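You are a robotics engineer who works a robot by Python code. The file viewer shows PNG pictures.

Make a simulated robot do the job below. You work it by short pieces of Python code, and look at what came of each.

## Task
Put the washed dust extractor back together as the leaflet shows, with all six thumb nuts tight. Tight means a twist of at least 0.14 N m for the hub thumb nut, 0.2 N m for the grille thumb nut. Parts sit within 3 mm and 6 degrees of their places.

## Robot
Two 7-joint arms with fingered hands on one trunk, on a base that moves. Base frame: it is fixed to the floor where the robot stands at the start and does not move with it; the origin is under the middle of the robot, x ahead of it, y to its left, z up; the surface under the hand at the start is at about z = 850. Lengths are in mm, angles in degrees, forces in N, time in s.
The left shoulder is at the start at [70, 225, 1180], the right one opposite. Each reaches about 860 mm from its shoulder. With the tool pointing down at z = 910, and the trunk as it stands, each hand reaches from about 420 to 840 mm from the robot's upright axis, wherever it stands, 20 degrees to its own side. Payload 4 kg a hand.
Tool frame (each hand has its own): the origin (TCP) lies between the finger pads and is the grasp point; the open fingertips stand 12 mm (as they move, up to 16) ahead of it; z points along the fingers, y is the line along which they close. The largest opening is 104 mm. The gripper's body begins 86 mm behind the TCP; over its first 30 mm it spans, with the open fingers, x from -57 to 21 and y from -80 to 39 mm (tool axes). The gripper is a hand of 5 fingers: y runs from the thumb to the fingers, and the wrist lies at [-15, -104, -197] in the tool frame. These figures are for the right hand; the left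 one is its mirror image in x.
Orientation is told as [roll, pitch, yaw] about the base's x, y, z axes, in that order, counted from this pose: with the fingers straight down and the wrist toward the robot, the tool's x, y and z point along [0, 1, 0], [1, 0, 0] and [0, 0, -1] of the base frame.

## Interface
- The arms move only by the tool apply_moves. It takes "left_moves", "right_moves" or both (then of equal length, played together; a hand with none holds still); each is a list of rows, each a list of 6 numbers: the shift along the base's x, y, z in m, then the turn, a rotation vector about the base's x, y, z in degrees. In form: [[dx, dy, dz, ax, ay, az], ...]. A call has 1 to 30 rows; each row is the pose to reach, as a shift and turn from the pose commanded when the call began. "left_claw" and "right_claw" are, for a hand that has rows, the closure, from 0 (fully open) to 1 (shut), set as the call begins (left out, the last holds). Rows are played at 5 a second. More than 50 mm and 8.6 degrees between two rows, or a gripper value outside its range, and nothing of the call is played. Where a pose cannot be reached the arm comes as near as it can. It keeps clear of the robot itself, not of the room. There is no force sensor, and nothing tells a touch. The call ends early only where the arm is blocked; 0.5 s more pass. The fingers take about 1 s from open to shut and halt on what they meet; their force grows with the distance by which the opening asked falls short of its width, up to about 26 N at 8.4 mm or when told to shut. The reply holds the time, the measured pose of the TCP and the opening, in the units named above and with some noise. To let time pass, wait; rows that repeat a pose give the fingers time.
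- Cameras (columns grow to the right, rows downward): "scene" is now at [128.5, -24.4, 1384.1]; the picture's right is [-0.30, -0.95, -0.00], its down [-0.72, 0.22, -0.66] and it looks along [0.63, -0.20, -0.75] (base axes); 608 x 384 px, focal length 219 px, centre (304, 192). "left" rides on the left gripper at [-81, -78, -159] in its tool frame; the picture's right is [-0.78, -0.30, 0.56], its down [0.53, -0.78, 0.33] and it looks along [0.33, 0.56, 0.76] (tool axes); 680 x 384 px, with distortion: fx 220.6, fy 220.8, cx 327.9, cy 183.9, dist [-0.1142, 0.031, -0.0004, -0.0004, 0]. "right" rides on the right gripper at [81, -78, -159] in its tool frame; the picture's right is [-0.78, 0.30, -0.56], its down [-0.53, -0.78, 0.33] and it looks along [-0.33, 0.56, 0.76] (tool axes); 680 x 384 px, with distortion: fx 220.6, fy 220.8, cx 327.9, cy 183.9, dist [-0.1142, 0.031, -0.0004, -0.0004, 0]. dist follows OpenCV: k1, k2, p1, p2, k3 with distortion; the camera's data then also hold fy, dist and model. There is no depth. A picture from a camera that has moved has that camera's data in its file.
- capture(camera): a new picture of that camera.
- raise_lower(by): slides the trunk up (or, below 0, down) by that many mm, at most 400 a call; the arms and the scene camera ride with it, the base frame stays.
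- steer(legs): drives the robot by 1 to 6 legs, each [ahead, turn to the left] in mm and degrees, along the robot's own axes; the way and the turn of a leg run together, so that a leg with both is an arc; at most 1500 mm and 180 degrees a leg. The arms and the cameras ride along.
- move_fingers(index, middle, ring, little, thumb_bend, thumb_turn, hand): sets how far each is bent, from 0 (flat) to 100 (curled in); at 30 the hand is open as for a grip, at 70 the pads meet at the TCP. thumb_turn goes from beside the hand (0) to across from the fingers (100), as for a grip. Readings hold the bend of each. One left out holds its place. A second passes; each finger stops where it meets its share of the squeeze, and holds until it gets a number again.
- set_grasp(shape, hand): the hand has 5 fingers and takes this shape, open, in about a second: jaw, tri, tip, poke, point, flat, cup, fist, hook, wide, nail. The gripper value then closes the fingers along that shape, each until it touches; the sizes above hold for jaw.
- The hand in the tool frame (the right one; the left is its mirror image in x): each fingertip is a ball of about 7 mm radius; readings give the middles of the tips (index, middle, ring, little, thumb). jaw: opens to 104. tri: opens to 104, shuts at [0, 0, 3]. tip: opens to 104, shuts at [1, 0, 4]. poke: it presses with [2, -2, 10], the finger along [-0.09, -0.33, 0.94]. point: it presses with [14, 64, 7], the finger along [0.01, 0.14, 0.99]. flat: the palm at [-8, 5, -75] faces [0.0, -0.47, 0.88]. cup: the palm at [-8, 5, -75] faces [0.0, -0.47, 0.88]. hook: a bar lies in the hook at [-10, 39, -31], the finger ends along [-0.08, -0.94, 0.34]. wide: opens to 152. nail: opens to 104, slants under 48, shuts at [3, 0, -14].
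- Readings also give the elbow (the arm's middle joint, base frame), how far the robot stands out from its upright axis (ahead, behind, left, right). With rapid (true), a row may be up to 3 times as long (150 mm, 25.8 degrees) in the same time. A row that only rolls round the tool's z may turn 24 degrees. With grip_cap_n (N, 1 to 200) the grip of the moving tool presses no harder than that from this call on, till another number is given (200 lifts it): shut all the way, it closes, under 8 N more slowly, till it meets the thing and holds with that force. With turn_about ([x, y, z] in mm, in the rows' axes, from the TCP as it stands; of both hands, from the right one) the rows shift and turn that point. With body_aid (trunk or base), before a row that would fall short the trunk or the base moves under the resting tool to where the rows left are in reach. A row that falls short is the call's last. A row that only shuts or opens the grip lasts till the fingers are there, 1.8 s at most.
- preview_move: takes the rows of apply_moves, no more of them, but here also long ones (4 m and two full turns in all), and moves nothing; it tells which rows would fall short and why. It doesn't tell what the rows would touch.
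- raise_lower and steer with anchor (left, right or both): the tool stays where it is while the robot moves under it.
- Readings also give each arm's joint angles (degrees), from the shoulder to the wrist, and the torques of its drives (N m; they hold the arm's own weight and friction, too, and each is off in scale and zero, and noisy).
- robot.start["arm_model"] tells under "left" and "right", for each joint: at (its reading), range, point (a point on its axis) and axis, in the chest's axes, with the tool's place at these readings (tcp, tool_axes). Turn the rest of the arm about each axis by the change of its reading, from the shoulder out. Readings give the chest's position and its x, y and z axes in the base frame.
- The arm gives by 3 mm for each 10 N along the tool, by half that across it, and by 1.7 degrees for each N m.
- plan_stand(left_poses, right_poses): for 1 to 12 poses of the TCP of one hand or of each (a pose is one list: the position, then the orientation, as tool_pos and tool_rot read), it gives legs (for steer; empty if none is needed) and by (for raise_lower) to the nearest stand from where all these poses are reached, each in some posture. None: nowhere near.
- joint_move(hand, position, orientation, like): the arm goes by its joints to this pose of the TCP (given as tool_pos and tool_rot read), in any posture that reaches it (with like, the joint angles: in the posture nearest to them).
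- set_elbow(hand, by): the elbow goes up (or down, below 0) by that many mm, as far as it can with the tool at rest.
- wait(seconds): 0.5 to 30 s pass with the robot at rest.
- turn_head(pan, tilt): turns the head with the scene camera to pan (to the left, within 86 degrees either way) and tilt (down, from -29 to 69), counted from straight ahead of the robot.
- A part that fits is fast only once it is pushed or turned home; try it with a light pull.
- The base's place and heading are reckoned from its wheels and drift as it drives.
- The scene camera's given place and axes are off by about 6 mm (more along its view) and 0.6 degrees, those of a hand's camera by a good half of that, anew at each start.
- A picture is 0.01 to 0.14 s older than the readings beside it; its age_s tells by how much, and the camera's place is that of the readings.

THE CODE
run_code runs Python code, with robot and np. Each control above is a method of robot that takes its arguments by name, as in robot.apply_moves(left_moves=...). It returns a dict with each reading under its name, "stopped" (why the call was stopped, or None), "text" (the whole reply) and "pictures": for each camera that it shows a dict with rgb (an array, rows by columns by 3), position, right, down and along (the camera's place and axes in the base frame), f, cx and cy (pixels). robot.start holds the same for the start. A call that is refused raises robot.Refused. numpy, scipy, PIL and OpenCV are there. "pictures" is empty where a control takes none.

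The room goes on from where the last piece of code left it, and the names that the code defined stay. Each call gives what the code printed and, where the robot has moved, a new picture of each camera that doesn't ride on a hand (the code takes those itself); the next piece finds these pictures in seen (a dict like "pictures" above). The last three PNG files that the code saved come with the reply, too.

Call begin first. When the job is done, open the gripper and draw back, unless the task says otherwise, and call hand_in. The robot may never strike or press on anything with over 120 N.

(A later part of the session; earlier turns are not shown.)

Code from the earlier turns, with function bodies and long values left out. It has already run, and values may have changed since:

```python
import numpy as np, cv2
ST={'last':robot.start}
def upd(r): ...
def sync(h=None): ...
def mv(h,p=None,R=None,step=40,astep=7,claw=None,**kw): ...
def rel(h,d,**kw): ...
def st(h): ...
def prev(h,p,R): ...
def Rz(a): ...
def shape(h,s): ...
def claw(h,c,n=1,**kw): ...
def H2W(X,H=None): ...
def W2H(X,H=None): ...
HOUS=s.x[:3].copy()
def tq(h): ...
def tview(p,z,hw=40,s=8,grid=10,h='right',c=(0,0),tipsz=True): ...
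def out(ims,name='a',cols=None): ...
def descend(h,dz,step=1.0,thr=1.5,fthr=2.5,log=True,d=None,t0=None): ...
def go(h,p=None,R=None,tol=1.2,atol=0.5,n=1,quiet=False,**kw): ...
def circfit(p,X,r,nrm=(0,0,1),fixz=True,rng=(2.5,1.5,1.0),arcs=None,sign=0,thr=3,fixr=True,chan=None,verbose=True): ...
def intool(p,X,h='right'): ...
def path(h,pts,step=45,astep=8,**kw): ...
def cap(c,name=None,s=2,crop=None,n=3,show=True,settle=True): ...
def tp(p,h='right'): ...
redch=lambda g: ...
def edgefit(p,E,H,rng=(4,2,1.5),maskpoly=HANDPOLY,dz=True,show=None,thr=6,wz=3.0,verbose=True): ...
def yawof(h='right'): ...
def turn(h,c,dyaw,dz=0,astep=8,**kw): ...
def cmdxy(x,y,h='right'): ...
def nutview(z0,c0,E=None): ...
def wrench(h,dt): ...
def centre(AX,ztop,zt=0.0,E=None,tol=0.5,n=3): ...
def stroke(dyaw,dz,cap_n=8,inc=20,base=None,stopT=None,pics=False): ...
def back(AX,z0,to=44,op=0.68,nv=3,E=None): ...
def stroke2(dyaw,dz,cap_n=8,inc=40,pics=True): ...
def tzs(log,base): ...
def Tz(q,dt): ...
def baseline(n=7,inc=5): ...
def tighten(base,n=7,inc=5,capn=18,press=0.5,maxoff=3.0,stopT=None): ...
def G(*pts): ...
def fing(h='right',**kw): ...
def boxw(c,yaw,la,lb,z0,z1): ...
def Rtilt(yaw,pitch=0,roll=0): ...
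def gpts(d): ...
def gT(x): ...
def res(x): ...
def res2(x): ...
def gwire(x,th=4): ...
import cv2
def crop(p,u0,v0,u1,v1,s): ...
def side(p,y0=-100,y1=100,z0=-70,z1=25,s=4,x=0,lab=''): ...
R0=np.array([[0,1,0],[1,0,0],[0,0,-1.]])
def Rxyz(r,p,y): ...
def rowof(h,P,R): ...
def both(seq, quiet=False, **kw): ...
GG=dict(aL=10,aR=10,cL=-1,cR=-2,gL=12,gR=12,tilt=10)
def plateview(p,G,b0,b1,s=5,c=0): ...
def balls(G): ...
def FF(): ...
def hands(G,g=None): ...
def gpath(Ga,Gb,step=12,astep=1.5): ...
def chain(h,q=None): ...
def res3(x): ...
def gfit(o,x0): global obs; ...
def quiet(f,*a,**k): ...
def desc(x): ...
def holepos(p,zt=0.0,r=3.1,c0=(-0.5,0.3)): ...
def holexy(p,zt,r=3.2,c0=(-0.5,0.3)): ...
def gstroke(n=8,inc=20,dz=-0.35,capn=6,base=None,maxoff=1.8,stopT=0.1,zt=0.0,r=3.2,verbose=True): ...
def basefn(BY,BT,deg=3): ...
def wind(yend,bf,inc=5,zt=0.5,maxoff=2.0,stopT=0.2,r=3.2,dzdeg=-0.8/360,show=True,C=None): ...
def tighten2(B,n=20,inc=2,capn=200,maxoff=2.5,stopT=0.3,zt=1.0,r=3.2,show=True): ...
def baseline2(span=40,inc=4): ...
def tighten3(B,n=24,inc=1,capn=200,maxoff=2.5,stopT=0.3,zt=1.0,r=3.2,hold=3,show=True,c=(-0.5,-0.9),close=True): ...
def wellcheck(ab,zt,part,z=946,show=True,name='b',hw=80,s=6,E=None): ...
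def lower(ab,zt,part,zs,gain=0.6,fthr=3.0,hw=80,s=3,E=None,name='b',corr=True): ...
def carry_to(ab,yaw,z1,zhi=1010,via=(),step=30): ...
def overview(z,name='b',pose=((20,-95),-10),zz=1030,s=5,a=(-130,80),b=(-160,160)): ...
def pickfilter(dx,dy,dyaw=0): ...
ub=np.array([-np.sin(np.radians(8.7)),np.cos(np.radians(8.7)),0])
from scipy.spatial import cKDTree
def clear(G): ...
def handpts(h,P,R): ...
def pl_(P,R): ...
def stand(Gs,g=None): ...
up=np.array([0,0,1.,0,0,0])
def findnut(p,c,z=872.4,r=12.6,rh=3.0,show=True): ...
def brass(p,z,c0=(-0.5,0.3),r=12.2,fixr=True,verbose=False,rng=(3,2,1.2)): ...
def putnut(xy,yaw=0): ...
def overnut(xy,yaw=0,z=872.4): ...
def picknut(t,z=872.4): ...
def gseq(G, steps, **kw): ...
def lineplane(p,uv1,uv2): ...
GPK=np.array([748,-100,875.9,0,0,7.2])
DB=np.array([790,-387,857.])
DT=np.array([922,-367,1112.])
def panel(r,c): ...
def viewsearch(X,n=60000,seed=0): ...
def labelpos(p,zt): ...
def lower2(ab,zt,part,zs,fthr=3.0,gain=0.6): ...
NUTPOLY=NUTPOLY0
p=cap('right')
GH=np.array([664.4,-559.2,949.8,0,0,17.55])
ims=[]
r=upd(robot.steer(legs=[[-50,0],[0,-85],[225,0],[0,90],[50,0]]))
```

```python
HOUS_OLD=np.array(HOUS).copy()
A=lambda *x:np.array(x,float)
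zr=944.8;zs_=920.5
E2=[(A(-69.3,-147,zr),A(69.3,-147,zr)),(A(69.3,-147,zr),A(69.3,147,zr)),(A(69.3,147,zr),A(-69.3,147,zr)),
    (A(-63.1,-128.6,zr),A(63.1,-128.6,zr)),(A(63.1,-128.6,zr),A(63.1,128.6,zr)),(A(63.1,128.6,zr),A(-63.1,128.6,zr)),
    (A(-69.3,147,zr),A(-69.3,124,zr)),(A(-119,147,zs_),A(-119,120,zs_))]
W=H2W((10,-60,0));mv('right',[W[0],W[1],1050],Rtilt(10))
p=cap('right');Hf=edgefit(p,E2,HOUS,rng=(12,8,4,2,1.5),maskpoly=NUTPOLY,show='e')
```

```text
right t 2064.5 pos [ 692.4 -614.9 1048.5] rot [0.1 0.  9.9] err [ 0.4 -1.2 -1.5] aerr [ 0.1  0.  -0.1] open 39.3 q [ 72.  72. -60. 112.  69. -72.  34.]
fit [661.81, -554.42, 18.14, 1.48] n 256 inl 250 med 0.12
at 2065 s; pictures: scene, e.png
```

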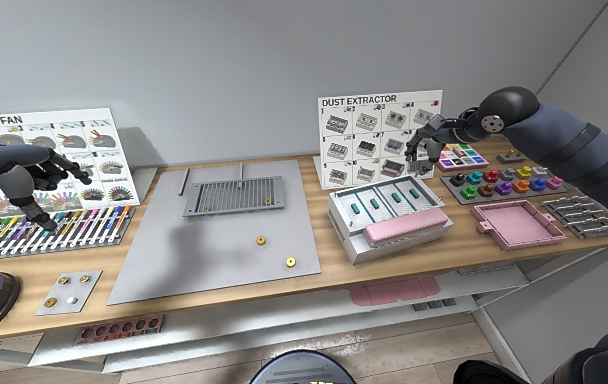

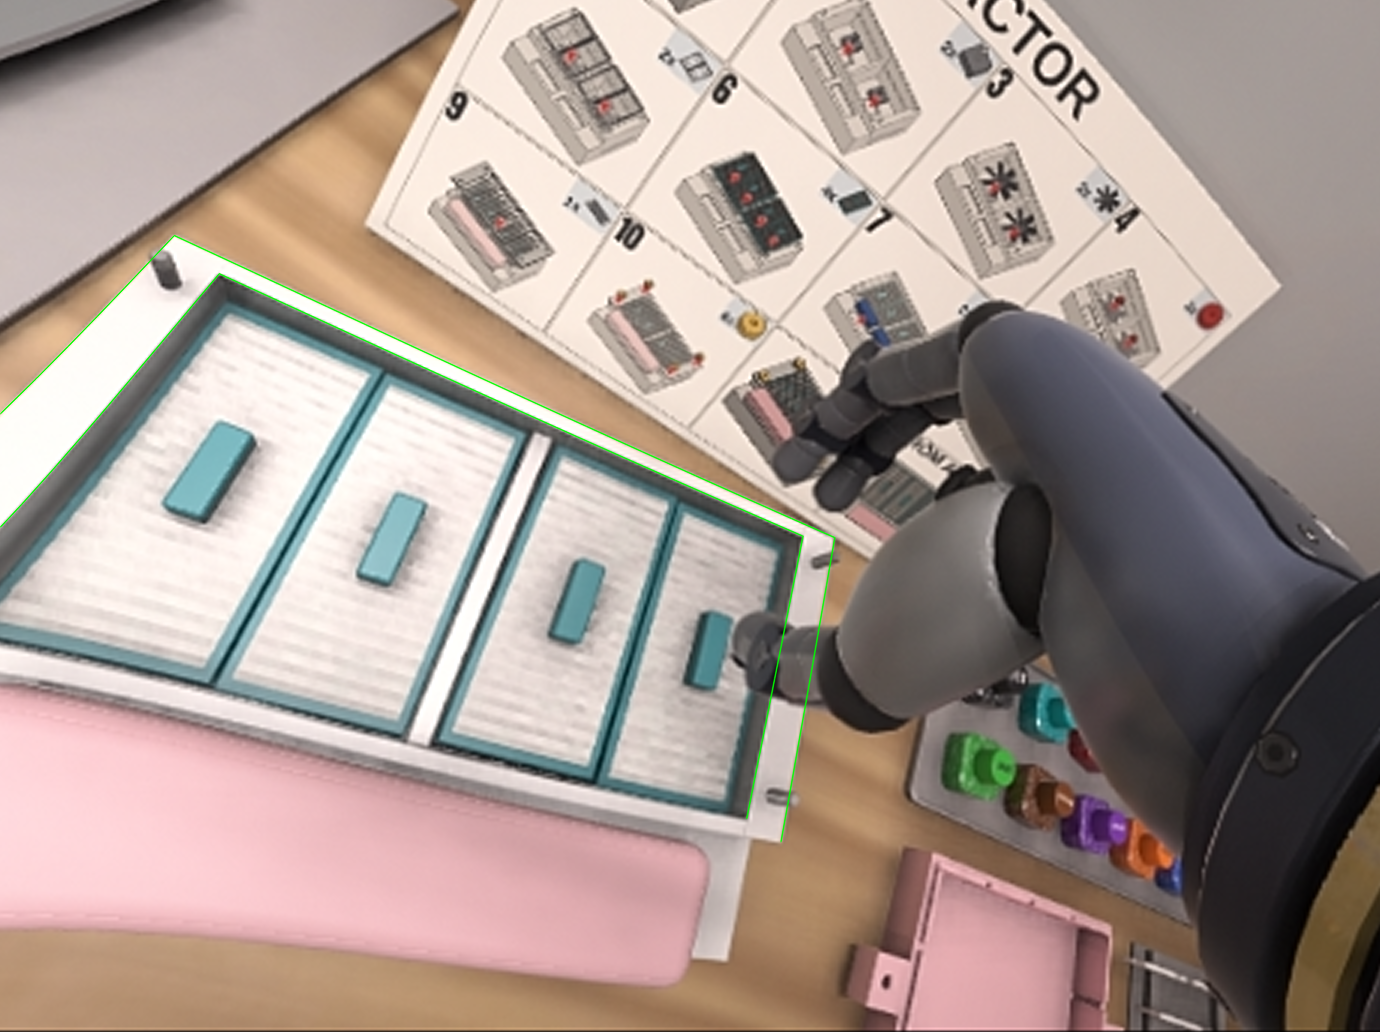

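```python
HOUS=np.array(Hf[:3])
def old2new(X):
    X=np.array(X,float);return H2W(W2H(X[:3],HOUS_OLD),HOUS)
dy=HOUS[2]-HOUS_OLD[2]
GPK_OLD=GPK.copy();GPK=np.r_[old2new(GPK_OLD[:3]),0,0,GPK_OLD[5]+dy]
NUTS=[old2new([x,y,872.4])[:2] for x,y in ((690.3,-17.2),(721.1,-206),(513.3,-288.2),(580.2,-201.2))]
DB=old2new(DB);DT=old2new(DT)
GH=np.array([HOUS[0],HOUS[1],949.8,0,0,HOUS[2]])
print(GPK,NUTS,GH)
shape('right','tip');claw('right',0.18,4,grip_cap_n=200)
GG.update(gL=10,gR=10,cL=-15,cR=-15)
G_=GH+60*up;L,Rr=hands(G_)
prev('right',*Rr);prev('left',*L)
L2,R2_=hands(GH);prev('right',*R2_);prev('left',*L2)
DP=np.array([DB+(DT-DB)*t-ub*w for t in np.linspace(0,1,60) for w in np.linspace(0,430,80)]);KD=cKDTree(DP)
for h,q in (('left',L2),('right',R2_)):
    hp=handpts(h,*q);print(h,KD.query(hp)[0].min(),hp[:,2].min())
```

```text
[740.8 -94.1 875.9   0.    0.    7.8] [array([682.3, -11.9]), array([ 715. , -200.3]), array([ 508. , -284.6]), array([ 574.1, -196.9])] [ 661.8 -554.4  949.8    0.     0.    18.1]
every row is in reach
right fingertips at the last pose, as now bent (base frame): [[759.0, -704.0, 994.0], [720.0, -755.0, 1031.0], [722.0, -772.0, 1029.0], [726.0, -785.0, 1028.0], [664.0, -735.0, 995.0]]
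every row is in reach
left fingertips at the last pose, as now bent (base frame): [[652.0, -376.0, 994.0], [590.0, -359.0, 1031.0], [581.0, -342.0, 1028.0], [575.0, -330.0, 1027.0], [556.0, -407.0, 995.0]]
every row is in reach
right fingertips at the last pose, as now bent (base frame): [[759.0, -704.0, 934.0], [720.0, -755.0, 971.0], [722.0, -772.0, 969.0], [726.0, -785.0, 968.0], [664.0, -735.0, 935.0]]
every row is in reach
left fingertips at the last pose, as now bent (base frame): [[652.0, -376.0, 934.0], [590.0, -359.0, 971.0], [581.0, -342.0, 968.0], [575.0, -330.0, 967.0], [556.0, -407.0, 935.0]]
left 139.85648535961528 922.5925944759089
right 82.01822931666656 922.5925944759089
at 2068 s; pictures: scene
```

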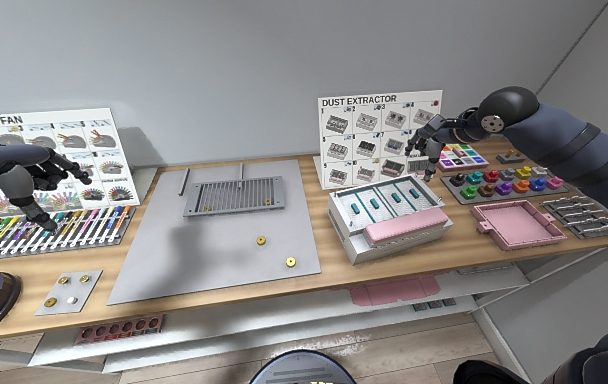

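```python
G_=GH+60*up;L,Rr=hands(G_)
mv('right',*Rr,step=25,astep=5)
path('left',[([560,-150,1060],Rxyz(0,0,12)@Rxyz(-20,0,0)@R0),L],step=25,astep=4)
G1=GH+22*up
both(gpath(G_,G1,step=8))
L,Rr=hands(G1);go('right',*Rr,quiet=True);go('left',*L,quiet=True)
pr=cap('right','r');pl=cap('left','l')
Gs=GH.copy();Gs[2]=946.2
balls(Gs)
out([plateview(pl,Gs,90,200),plateview(pr,Gs,-200,-90)],'a')
```

```text
right t 2069.8 pos [ 712.9 -719.6  998.7] rot [35.1 -0.5 17.9] err [-0.5  2.1  1. ] aerr [ 0.2 -0.4 -0.2] open 86.4 q [ 58.  73. -56.  69. 126. -65. -18.]
left t 2074.8 pos [ 605.5 -389.5  996.6] rot [-35.   -0.1  18.3] err [ 2.9  0.2 -1.1] aerr [ 0.  -0.1  0.2] open 86.1 q [  98.   13. -107.  119.   38.  -72.  147.]
left t 2076.6 pos [ 604.5 -389.5  958.3] rot [-35.   -0.1  18.3] err [ 1.9  0.2 -1.4] aerr [ 0.  -0.1  0.2] open 86.1 q [  91.   13. -108.  117.   31.  -72.  146.]
right t 2076.6 pos [ 713.3 -720.3  959.6] rot [35.  -0.1 17.9] err [-0.1  1.4 -0.1] aerr [ 0.  -0.1 -0.2] open 86.4 q [ 56.  72. -59.  67. 128. -62. -23.]
left [[45.1, 172.3, 11.6], [-56.0, 172.3, 11.4]] tool x [0.0, 0.2]
right [[46.7, -173.3, 10.5], [-53.7, -173.7, 10.6]] tool x [0.2, -0.2]
at 2080 s; pictures: scene, r.png, l.png, a.png
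```

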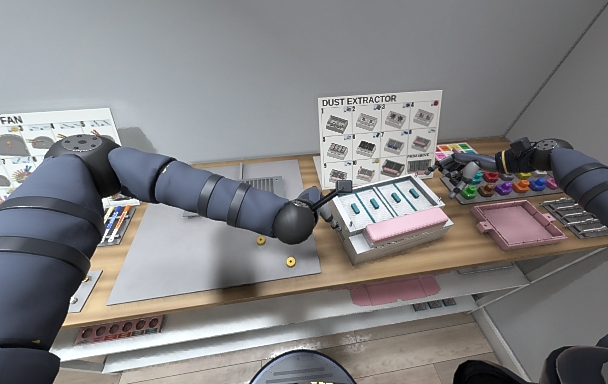

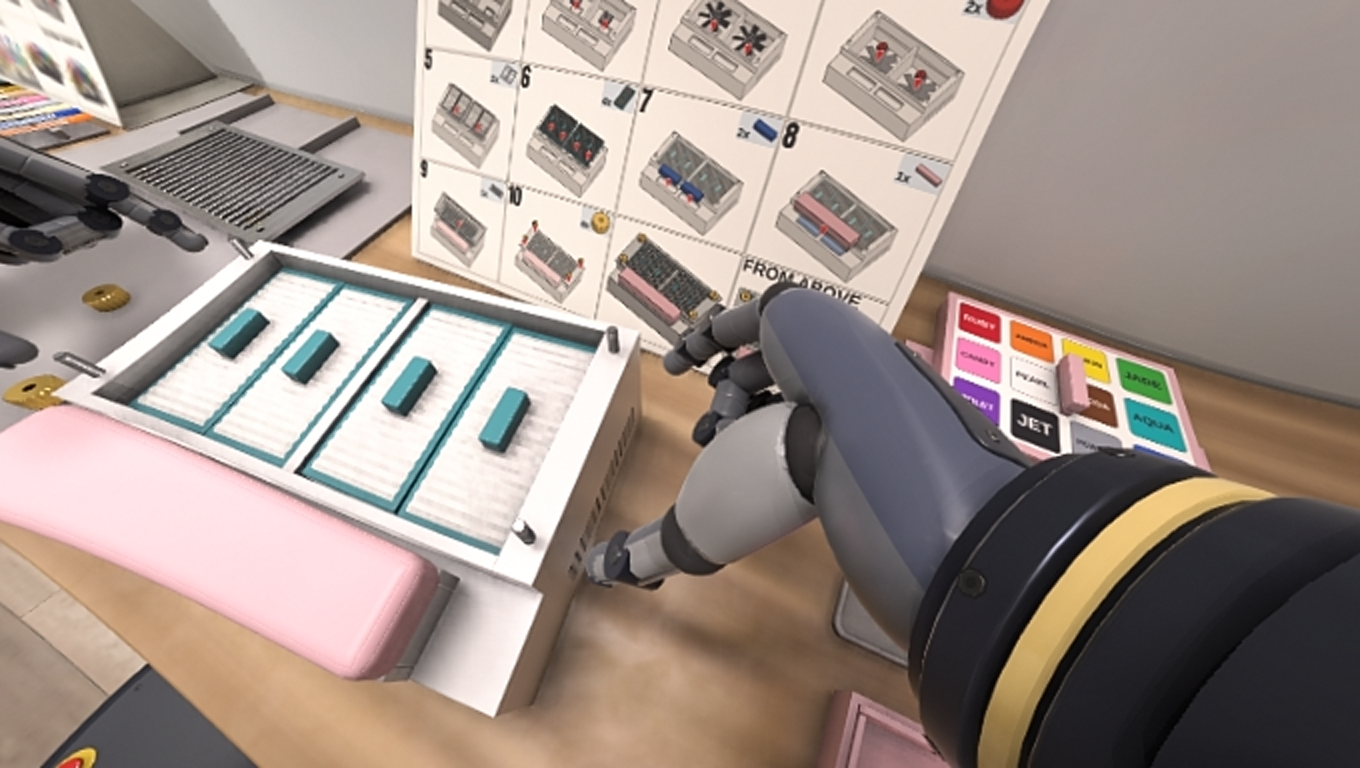

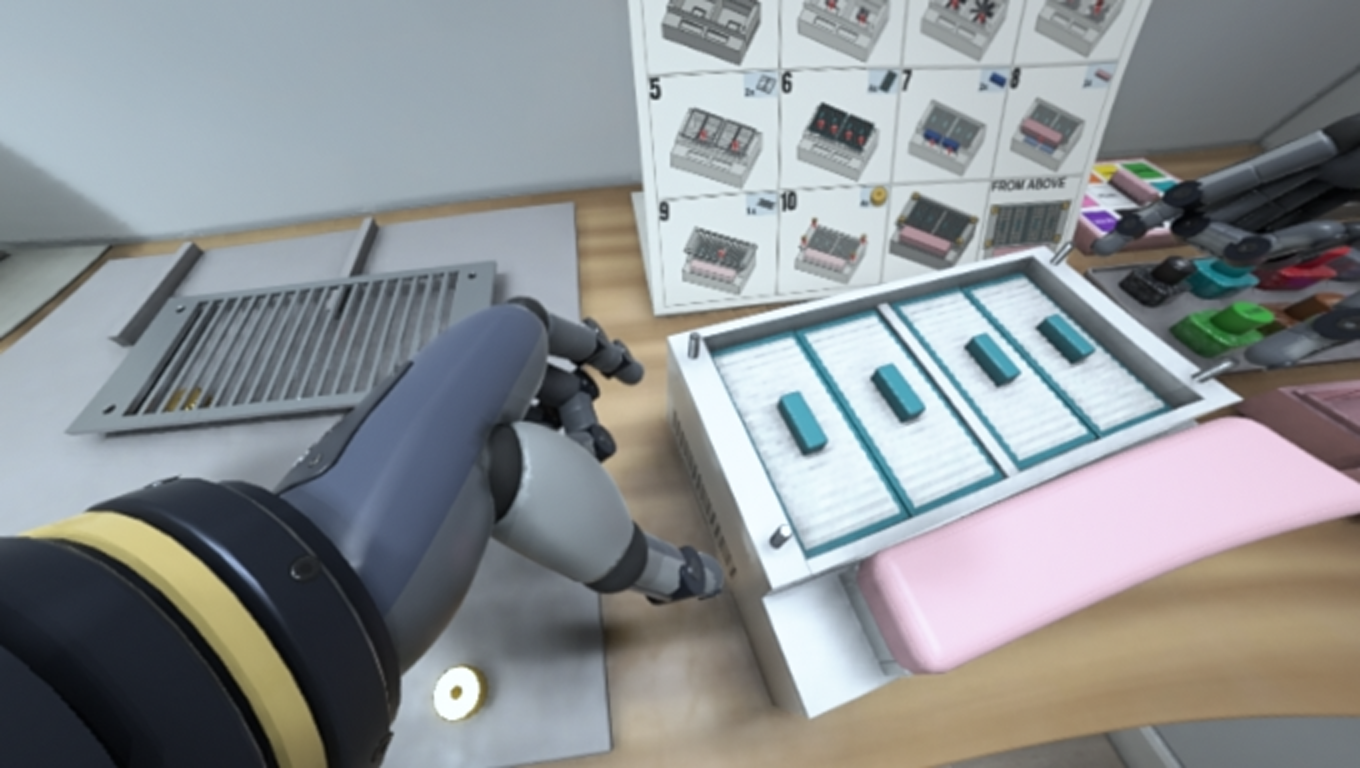

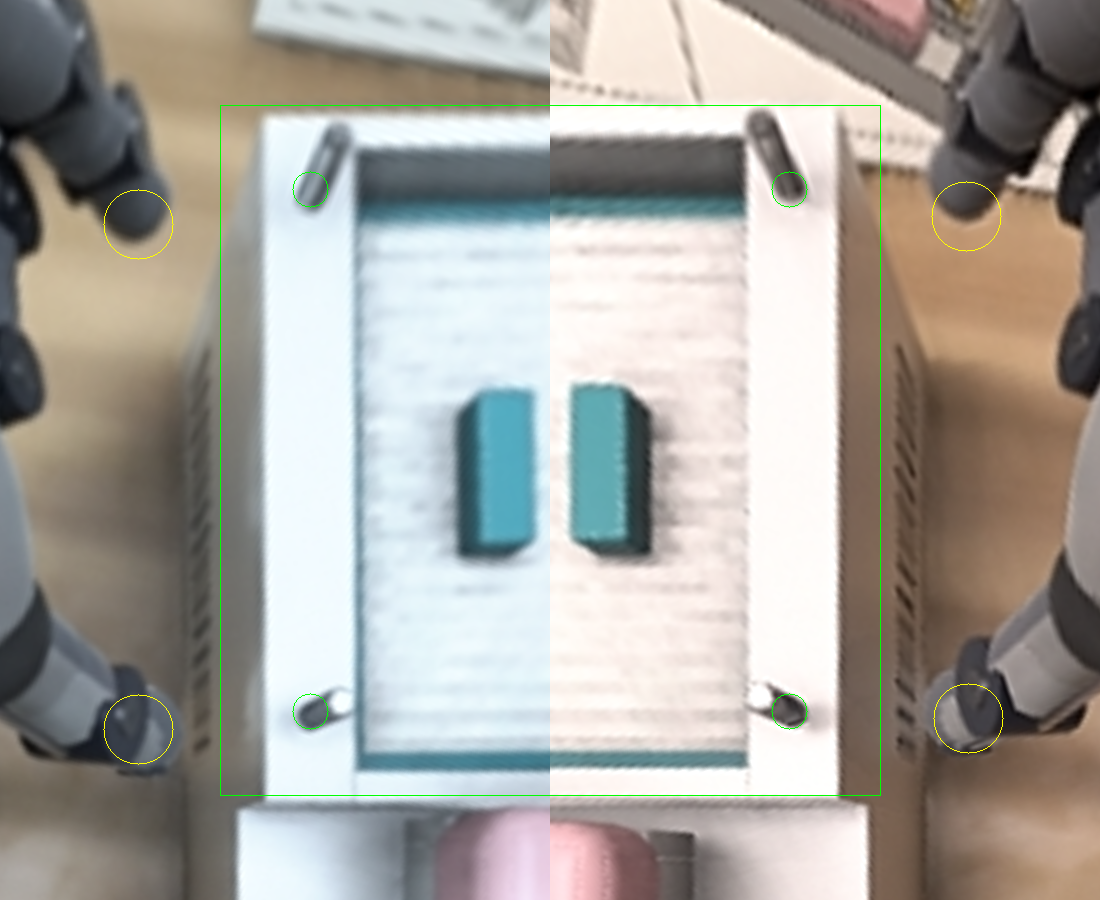

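```python
PL0,PR0=pl,pr
Hr=edgefit(pr,E2,HOUS,rng=(4,2,1.5),maskpoly=NUTPOLY);Hl=edgefit(pl,E2,HOUS,rng=(5,3,2,1.5),maskpoly=NUTPOLY)
WAY=[GPK+45*up,np.array([660,-100,930,0,0,8.]),np.array([630,-110,1004,0,0,9.]),np.array([610,-340,1004,0,0,14.]),GH+54*up]
for a,b in zip(WAY[:-1],WAY[1:]):
    ds=[[KD.query(handpts(h,*q))[0].min() for h,q in zip(('left','right'),s)] for s in gpath(a,b,step=20)]
    print(np.round(np.min(ds,0)))
both(gpath(G1,WAY[-1],step=10),quiet=True)
for a,b in zip(WAY[:0:-1],WAY[-2::-1]):
    if b is WAY[0]: GG.update(gL=8,gR=5)
    r=both(gpath(a,b,step=20,astep=2))
    if r['stopped']: break
```

```text
fit [661.95, -555.2, 18.07, 1.62] n 339 inl 333 med 0.13
fit [660.3, -554.48, 18.21, 0.47] n 330 inl 229 med 0.24
[441.  27.]
[450.  90.]
[282. 116.]
[164. 107.]
left t 2085.0 pos [ 562.4 -172.3  993.3] rot [-35.2   0.3  14.2] err [-0.4 -0.9  1.4] aerr [-0.3  0.2  0.2] open 86.1 q [  99.   62. -116.  139.   31.  -50.  123.]
right t 2085.0 pos [ 647.5 -511.9  993.9] rot [35.3 -0.1 13.8] err [-1.9 -1.4  2. ] aerr [ 0.3 -0.  -0.2] open 86.4 q [ 56.  76. -63. 114.  93. -39.  33.]
left t 2088.4 pos [596.6  62.1 992.9] rot [-35.2   0.    8.8] err [-1.1  0.   1. ] aerr [-0.2 -0.  -0.2] open 86.1 q [ 106.   89. -118.  110.  104.  -31.   26.]
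right t 2088.4 pos [ 653.6 -283.6  991.3] rot [35.2  0.   9.1] err [-0.8 -0.3 -0.6] aerr [0.2 0.  0.1] open 86.4 q [ 61.  39. -67. 115.  46. -59.  82.]
left t 2090.2 pos [632.   72.1 918.1] rot [-35.3   0.1   8.1] err [ 1.3 -0.5  0.2] aerr [-0.3  0.1  0.1] open 86.1 q [  93.   78. -118.   98.  122.  -19.    7.]
right t 2090.2 pos [ 681.5 -274.6  917.7] rot [35.2  0.   8.1] err [ 0.1 -0.9 -0.2] aerr [0.2 0.  0.1] open 86.4 q [ 55.  35. -70. 105.  40. -50.  79.]
left t 2092.1 pos [712.5  77.7 908.4] rot [-34.9   0.2   7.6] err [ 0.   1.  -0.4] aerr [ 0.1  0.2 -0.2] open 86.1 q [  88.   65. -113.   79.  136.  -23.   -4.]
right t 2092.1 pos [ 759.8 -263.7  909.7] rot [35.1  0.1  7.7] err [-1.  -0.8  0.9] aerr [ 0.1  0.1 -0.1] open 86.4 q [ 61.  28. -72.  85.  50. -44.  68.]
at 2092 s; pictures: scene
```

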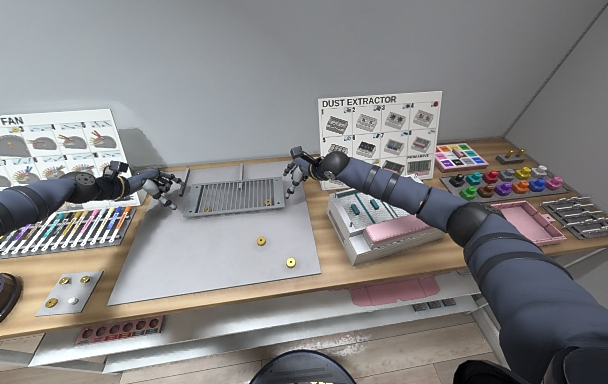

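```python
print(np.round(chain('right')[0]));print(np.round(chain('left')[0]))
GG.update(gL=7,gR=5,cL=16,cR=16)
L,Rr=hands(GPK);both(gpath(GPK+14*up,GPK,step=5),quiet=True)
go('right',*Rr,quiet=True);go('left',*L,quiet=True)
print(np.round(chain('right')[0]))
pr=cap('right','r');pl=cap('left');balls(GPK)
out([plateview(pl,GPK,90,200),plateview(pr,GPK,-200,-90)],'a')
```

```text
[[ 210. -468. 1206.]
 [ 216. -538. 1206.]
 [ 296. -577. 1163.]
 [ 492. -652. 1064.]
 [ 560. -577. 1057.]
 [ 673. -399. 1061.]
 [ 702. -370. 1024.]]
[[ 184. -159. 1206.]
 [ 178.  -89. 1206.]
 [ 212.    4. 1204.]
 [ 310.  214. 1191.]
 [ 402.  219. 1151.]
 [ 591.  189. 1062.]
 [ 627.  168. 1025.]]
[[ 210. -468. 1206.]
 [ 216. -538. 1206.]
 [ 295. -577. 1161.]
 [ 489. -650. 1057.]
 [ 558. -577. 1048.]
 [ 673. -400. 1046.]
 [ 703. -371. 1010.]]
left [[45.6, 169.0, 15.4], [-55.5, 169.4, 15.4]] tool x [0.0, 0.2]
right [[46.1, -168.5, 15.6], [-54.3, -169.2, 16.2]] tool x [0.2, -0.2]
at 2097 s; pictures: scene, r.png, a.png
```

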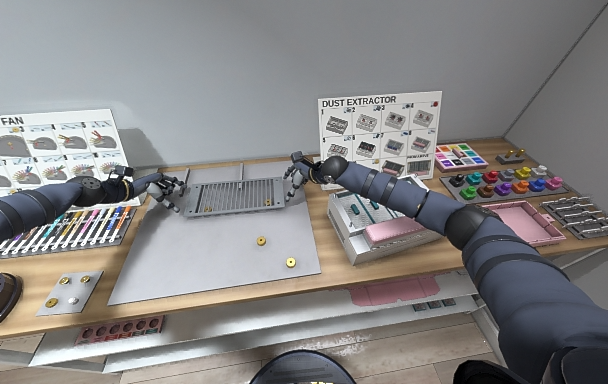

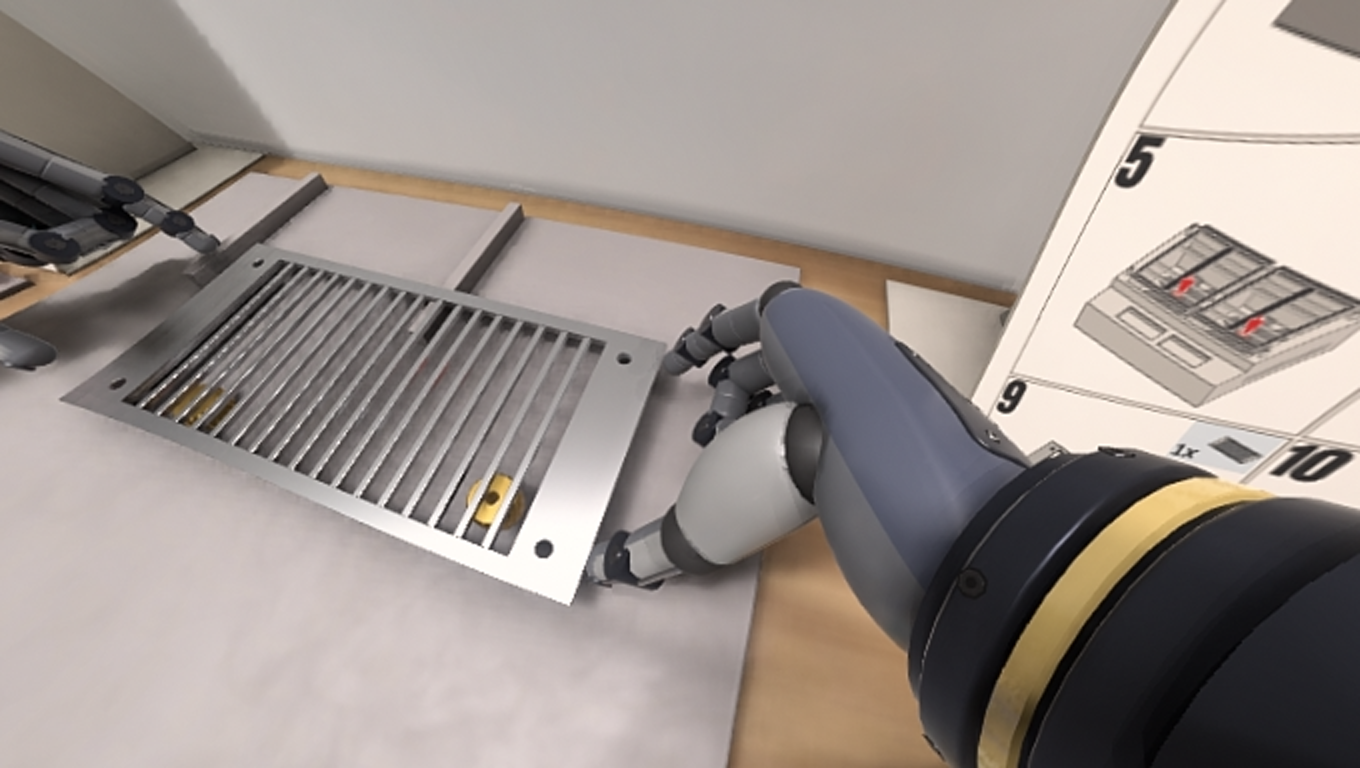

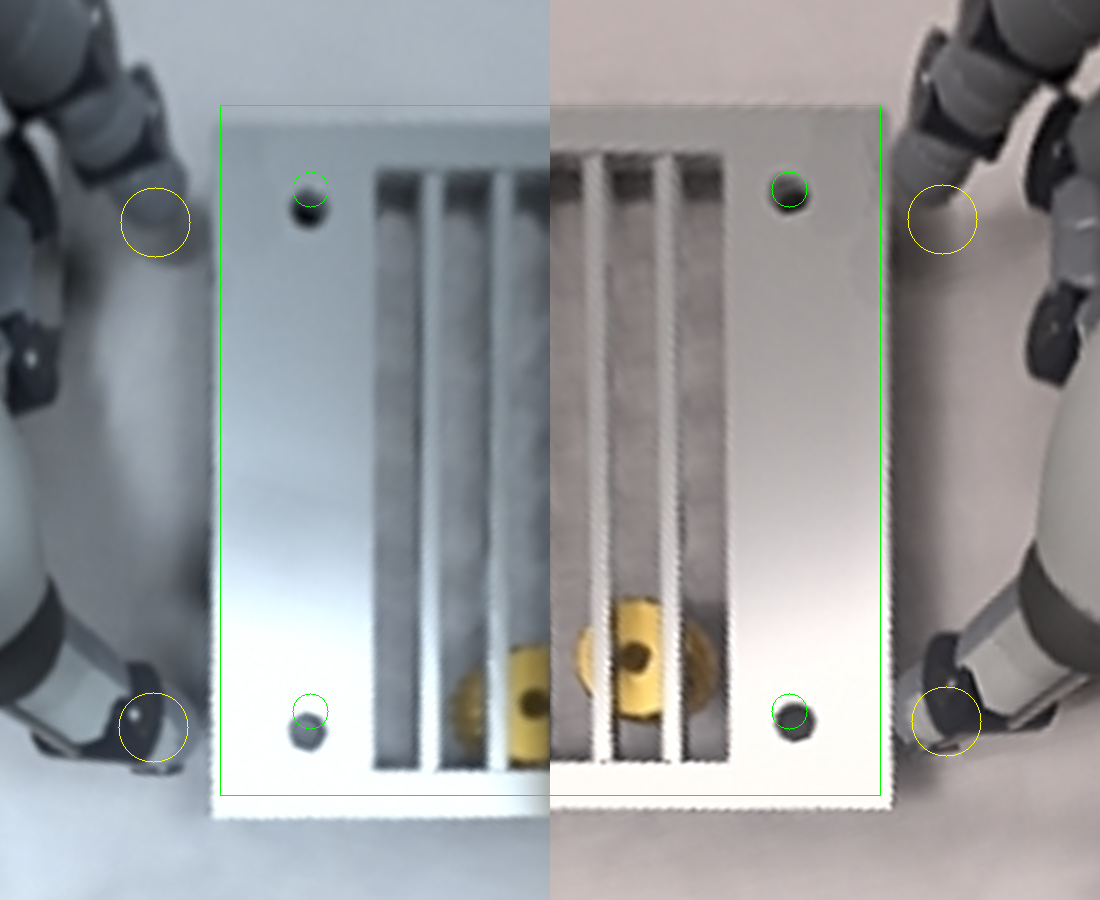

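```python
GPK=GPK+np.r_[Rz(GPK[5])@[-1.9,-0.4,0],0,0,0.1]
r=upd(robot.set_elbow(hand='right',by=70));print(np.round(chain('right')[0]));st('right')
GG.update(gL=6,gR=5)
both(gseq(GPK,8,cL=-6.5,cR=-6.5),quiet=True)
L,Rr=hands(GPK);go('right',*Rr,quiet=True);go('left',*L,quiet=True)
print(np.round(chain('right')[0]))
pr=cap('right');pl=cap('left');balls(GPK)
out([plateview(pl,GPK,90,200),plateview(pr,GPK,-200,-90)],'a')
```

```text
[[ 210. -470. 1212.]
 [ 216. -540. 1212.]
 [ 304. -580. 1190.]
 [ 516. -656. 1134.]
 [ 577. -581. 1104.]
 [ 673. -402. 1048.]
 [ 703. -373. 1012.]]
right t 2097.7 pos [ 760.6 -263.8  894.6] rot [35.1  0.   7.5] err [-0.2 -0.9 -0.2] aerr [ 0.1  0.  -0.3] open 86.4 q [ 75.  29. -97.  83.  52. -30.  84.]
[[ 210. -470. 1212.]
 [ 216. -540. 1212.]
 [ 303. -579. 1185.]
 [ 513. -652. 1119.]
 [ 575. -579. 1086.]
 [ 673. -403. 1025.]
 [ 702. -373.  989.]]
left [[44.4, 168.5, -6.5], [-56.7, 169.0, -6.3]] tool x [0.0, 0.2]
right [[47.8, -168.7, -6.7], [-52.6, -169.2, -5.9]] tool x [0.2, -0.2]
at 2102 s; pictures: scene, a.png
```

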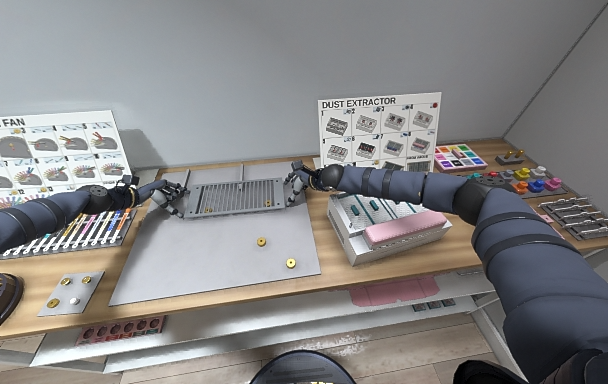

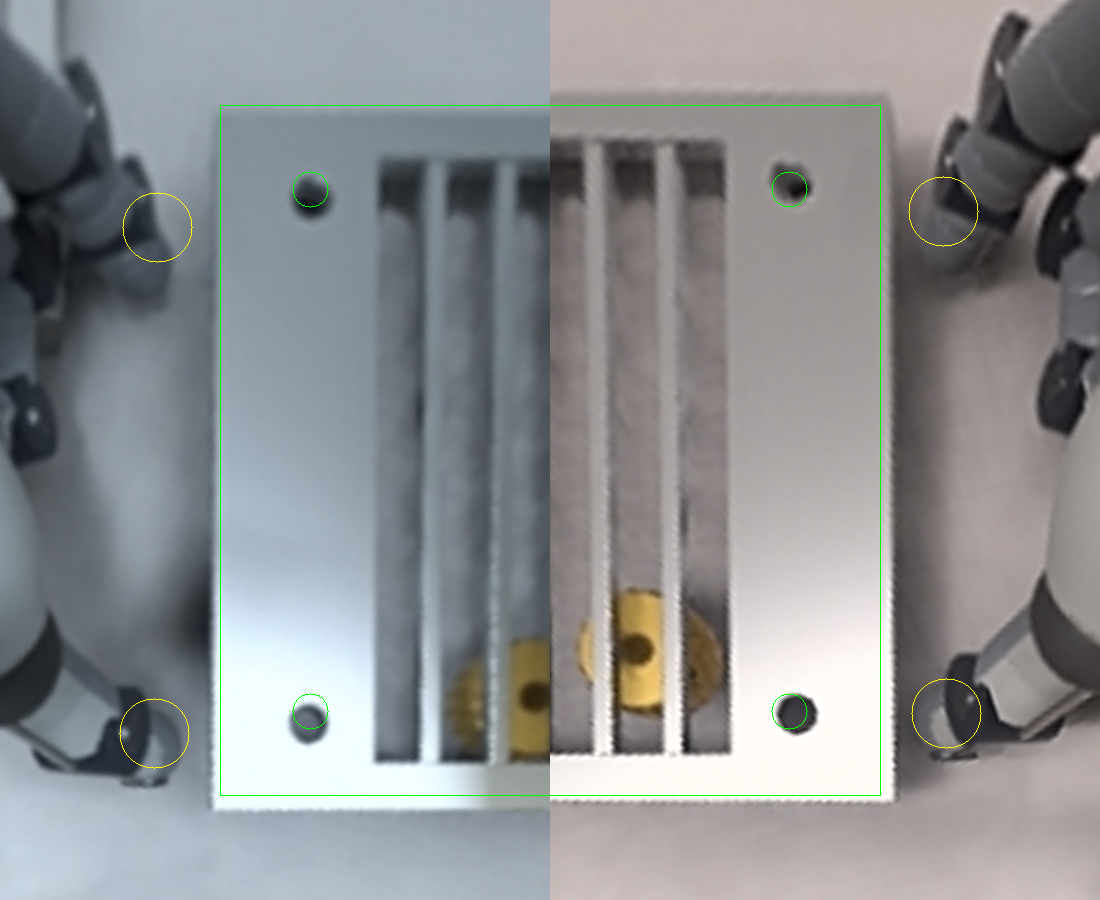

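```python
GPK=GPK+np.r_[Rz(GPK[5])@[0,-0.7,0],0,0,0]
both(gseq(GPK,3,cL=-8.2,cR=-8.2,gL=2,gR=2),quiet=True)
T0={h:np.array(tq(h)) for h in ('left','right')};balls(GPK)
for g in (-1,-3,-5,-7):
    both(gseq(GPK,4,gL=g,gR=g),quiet=True);F=FF();print(g,F);balls(GPK)
    if max(np.linalg.norm(F['left']),np.linalg.norm(F['right']))>13: break
pr=cap('right','r');pl=cap('left');G_=GPK+5*up
out([plateview(pl,G_,90,200),plateview(pr,G_,-200,-90)],'a')
```

```text
left [[46.5, 165.4, -9.7], [-54.6, 166.0, -9.5]] tool x [0.0, 0.2]
right [[47.5, -164.8, -9.0], [-52.9, -165.3, -8.2]] tool x [0.2, -0.2]
-1 {'left': array([ 0.7, -0.3, -1.4]), 'right': array([ 1.7,  0.7, -0.6])}
left [[45.0, 162.8, -9.5], [-56.1, 163.6, -9.1]] tool x [0.0, 0.2]
right [[46.4, -163.5, -10.5], [-54.0, -164.0, -9.7]] tool x [0.2, -0.2]
-3 {'left': array([-0.3,  1.5, -0.3]), 'right': array([ 2.5,  0.8, -1.1])}
left [[44.4, 160.3, -9.7], [-56.7, 161.8, -10.1]] tool x [0.0, 1.3]
right [[46.5, -161.4, -10.0], [-53.0, -162.8, -9.1]] tool x [0.2, -0.8]
-5 {'left': array([ 0.1,  2.8, -1.7]), 'right': array([ 1.6, -3.1,  0.2])}
left [[44.6, 160.1, -8.2], [-56.5, 161.6, -8.6]] tool x [0.0, 1.3]
right [[46.9, -159.4, -10.7], [-53.6, -161.1, -9.5]] tool x [-0.1, -1.2]
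-7 {'left': array([ 0.1,  3.8, -1.5]), 'right': array([ 0.7, -5. ,  0.4])}
left [[42.7, 159.9, -6.9], [-56.4, 159.2, -6.3]] tool x [-0.3, -1.6]
right [[47.0, -158.4, -10.3], [-53.0, -158.9, -9.5]] tool x [-0.1, -0.4]
at 2109 s; pictures: scene, r.png, a.png
```

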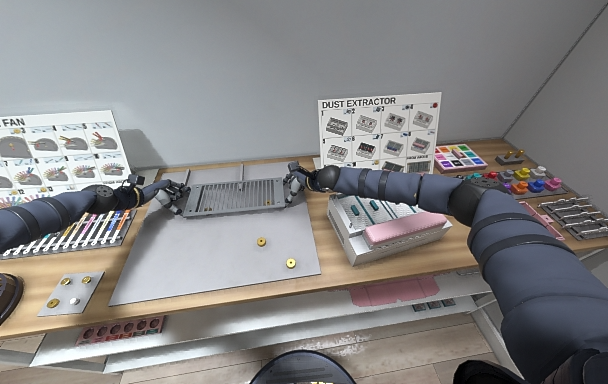

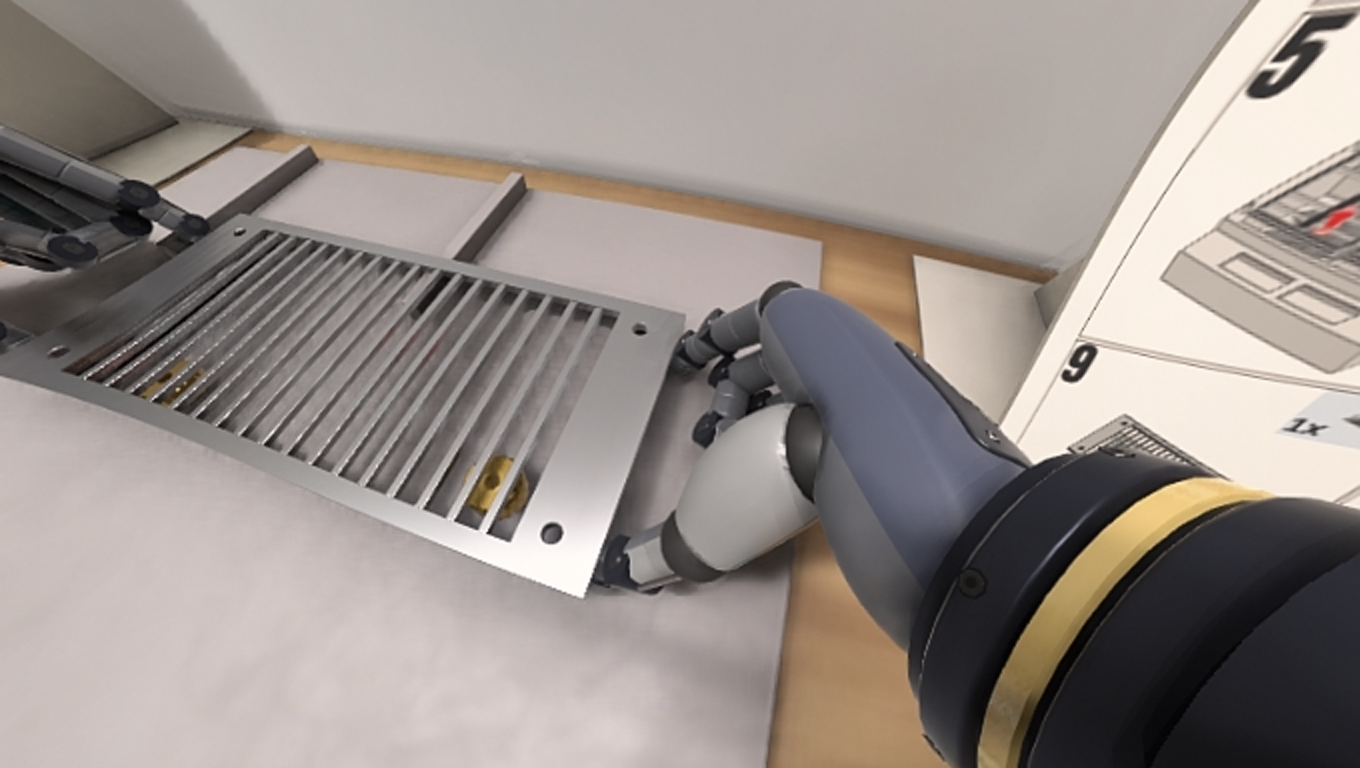

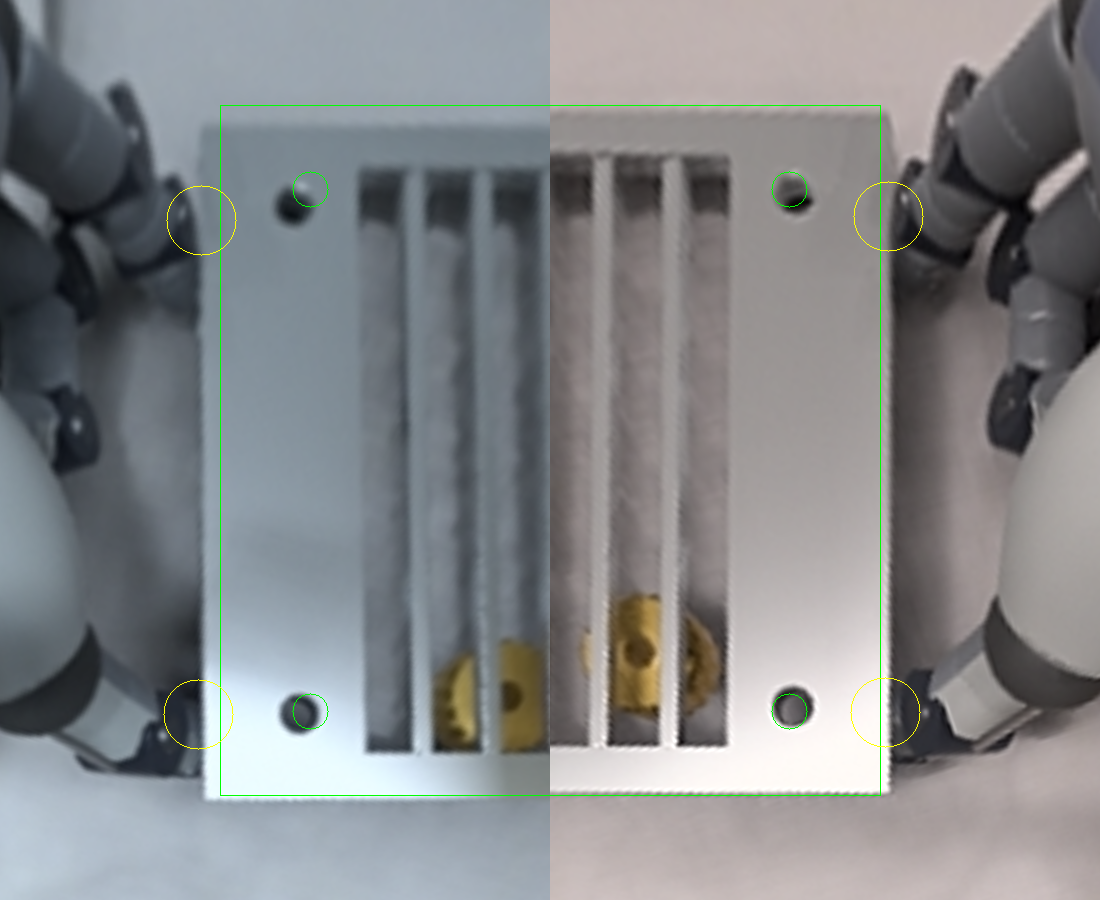

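```python
def plate_img(p,G,side):
    # pose of the plate end from its two holes and end geometry: returns hole centres in G frame for plane c
    Rp=Rxyz(*G[3:6]);t=np.array(G[:3]);o=[]
    for sa in (1,-1):
        X=t+Rp@[sa*52.6,side*138.6,0]
        x=circfit(p,X,3.75,rng=(4,3,2,1.2),sign=1,verbose=False)
        o.append(Rp.T@(x[:3]-t))
    return np.array(o)
for g in (-9,-11,-12.5):
    both(gseq(GPK,4,gL=g,gR=g),quiet=True);F=FF();print(g,F);balls(GPK)
    pr=cap('right',n=2);pl=cap('left',n=2,settle=False)
    print(np.round(plate_img(pl,GPK,1)[:,:2],1).tolist(),np.round(plate_img(pr,GPK,-1)[:,:2],1).tolist())
    if max(np.linalg.norm(F['left']),np.linalg.norm(F['right']))>11: break
out([plateview(pl,GPK,90,200),plateview(pr,GPK,-200,-90)],'a')
```

```text
-9 {'left': array([ 0.5,  5.7, -1.3]), 'right': array([ 2.3, -4.5, -1.4])}
left [[45.2, 157.4, -9.4], [-55.6, 157.2, -9.1]] tool x [0.2, 0.1]
right [[49.4, -158.2, -10.9], [-52.9, -157.2, -8.3]] tool x [-1.3, 0.0]
[[52.8, 139.5], [-51.6, 138.0]] [[57.6, -136.7], [-53.2, -140.9]]
-11 {'left': array([-0.7,  5.7, -0.4]), 'right': array([ 2.5, -5.7,  2.1])}
left [[45.2, 155.5, -9.4], [-54.6, 155.4, -7.1]] tool x [-0.1, -1.0]
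right [[45.1, -156.8, -8.9], [-45.3, -154.2, -9.3]] tool x [-1.1, -0.1]
[[51.7, 137.6], [-52.1, 135.6]] [[56.5, -137.9], [-53.0, -140.2]]
-12.5 {'left': array([-0.4,  6.5, -0.6]), 'right': array([ 3.9, -4.8, -0.3])}
left [[46.4, 154.7, -9.2], [-55.0, 154.1, -8.0]] tool x [-0.2, -0.5]
right [[48.3, -154.8, -11.1], [-49.5, -153.4, -9.4]] tool x [-2.2, -1.1]
[[53.1, 136.9], [-51.3, 134.9]] [[57.1, -138.3], [-52.6, -137.9]]
at 2115 s; pictures: scene, a.png
```

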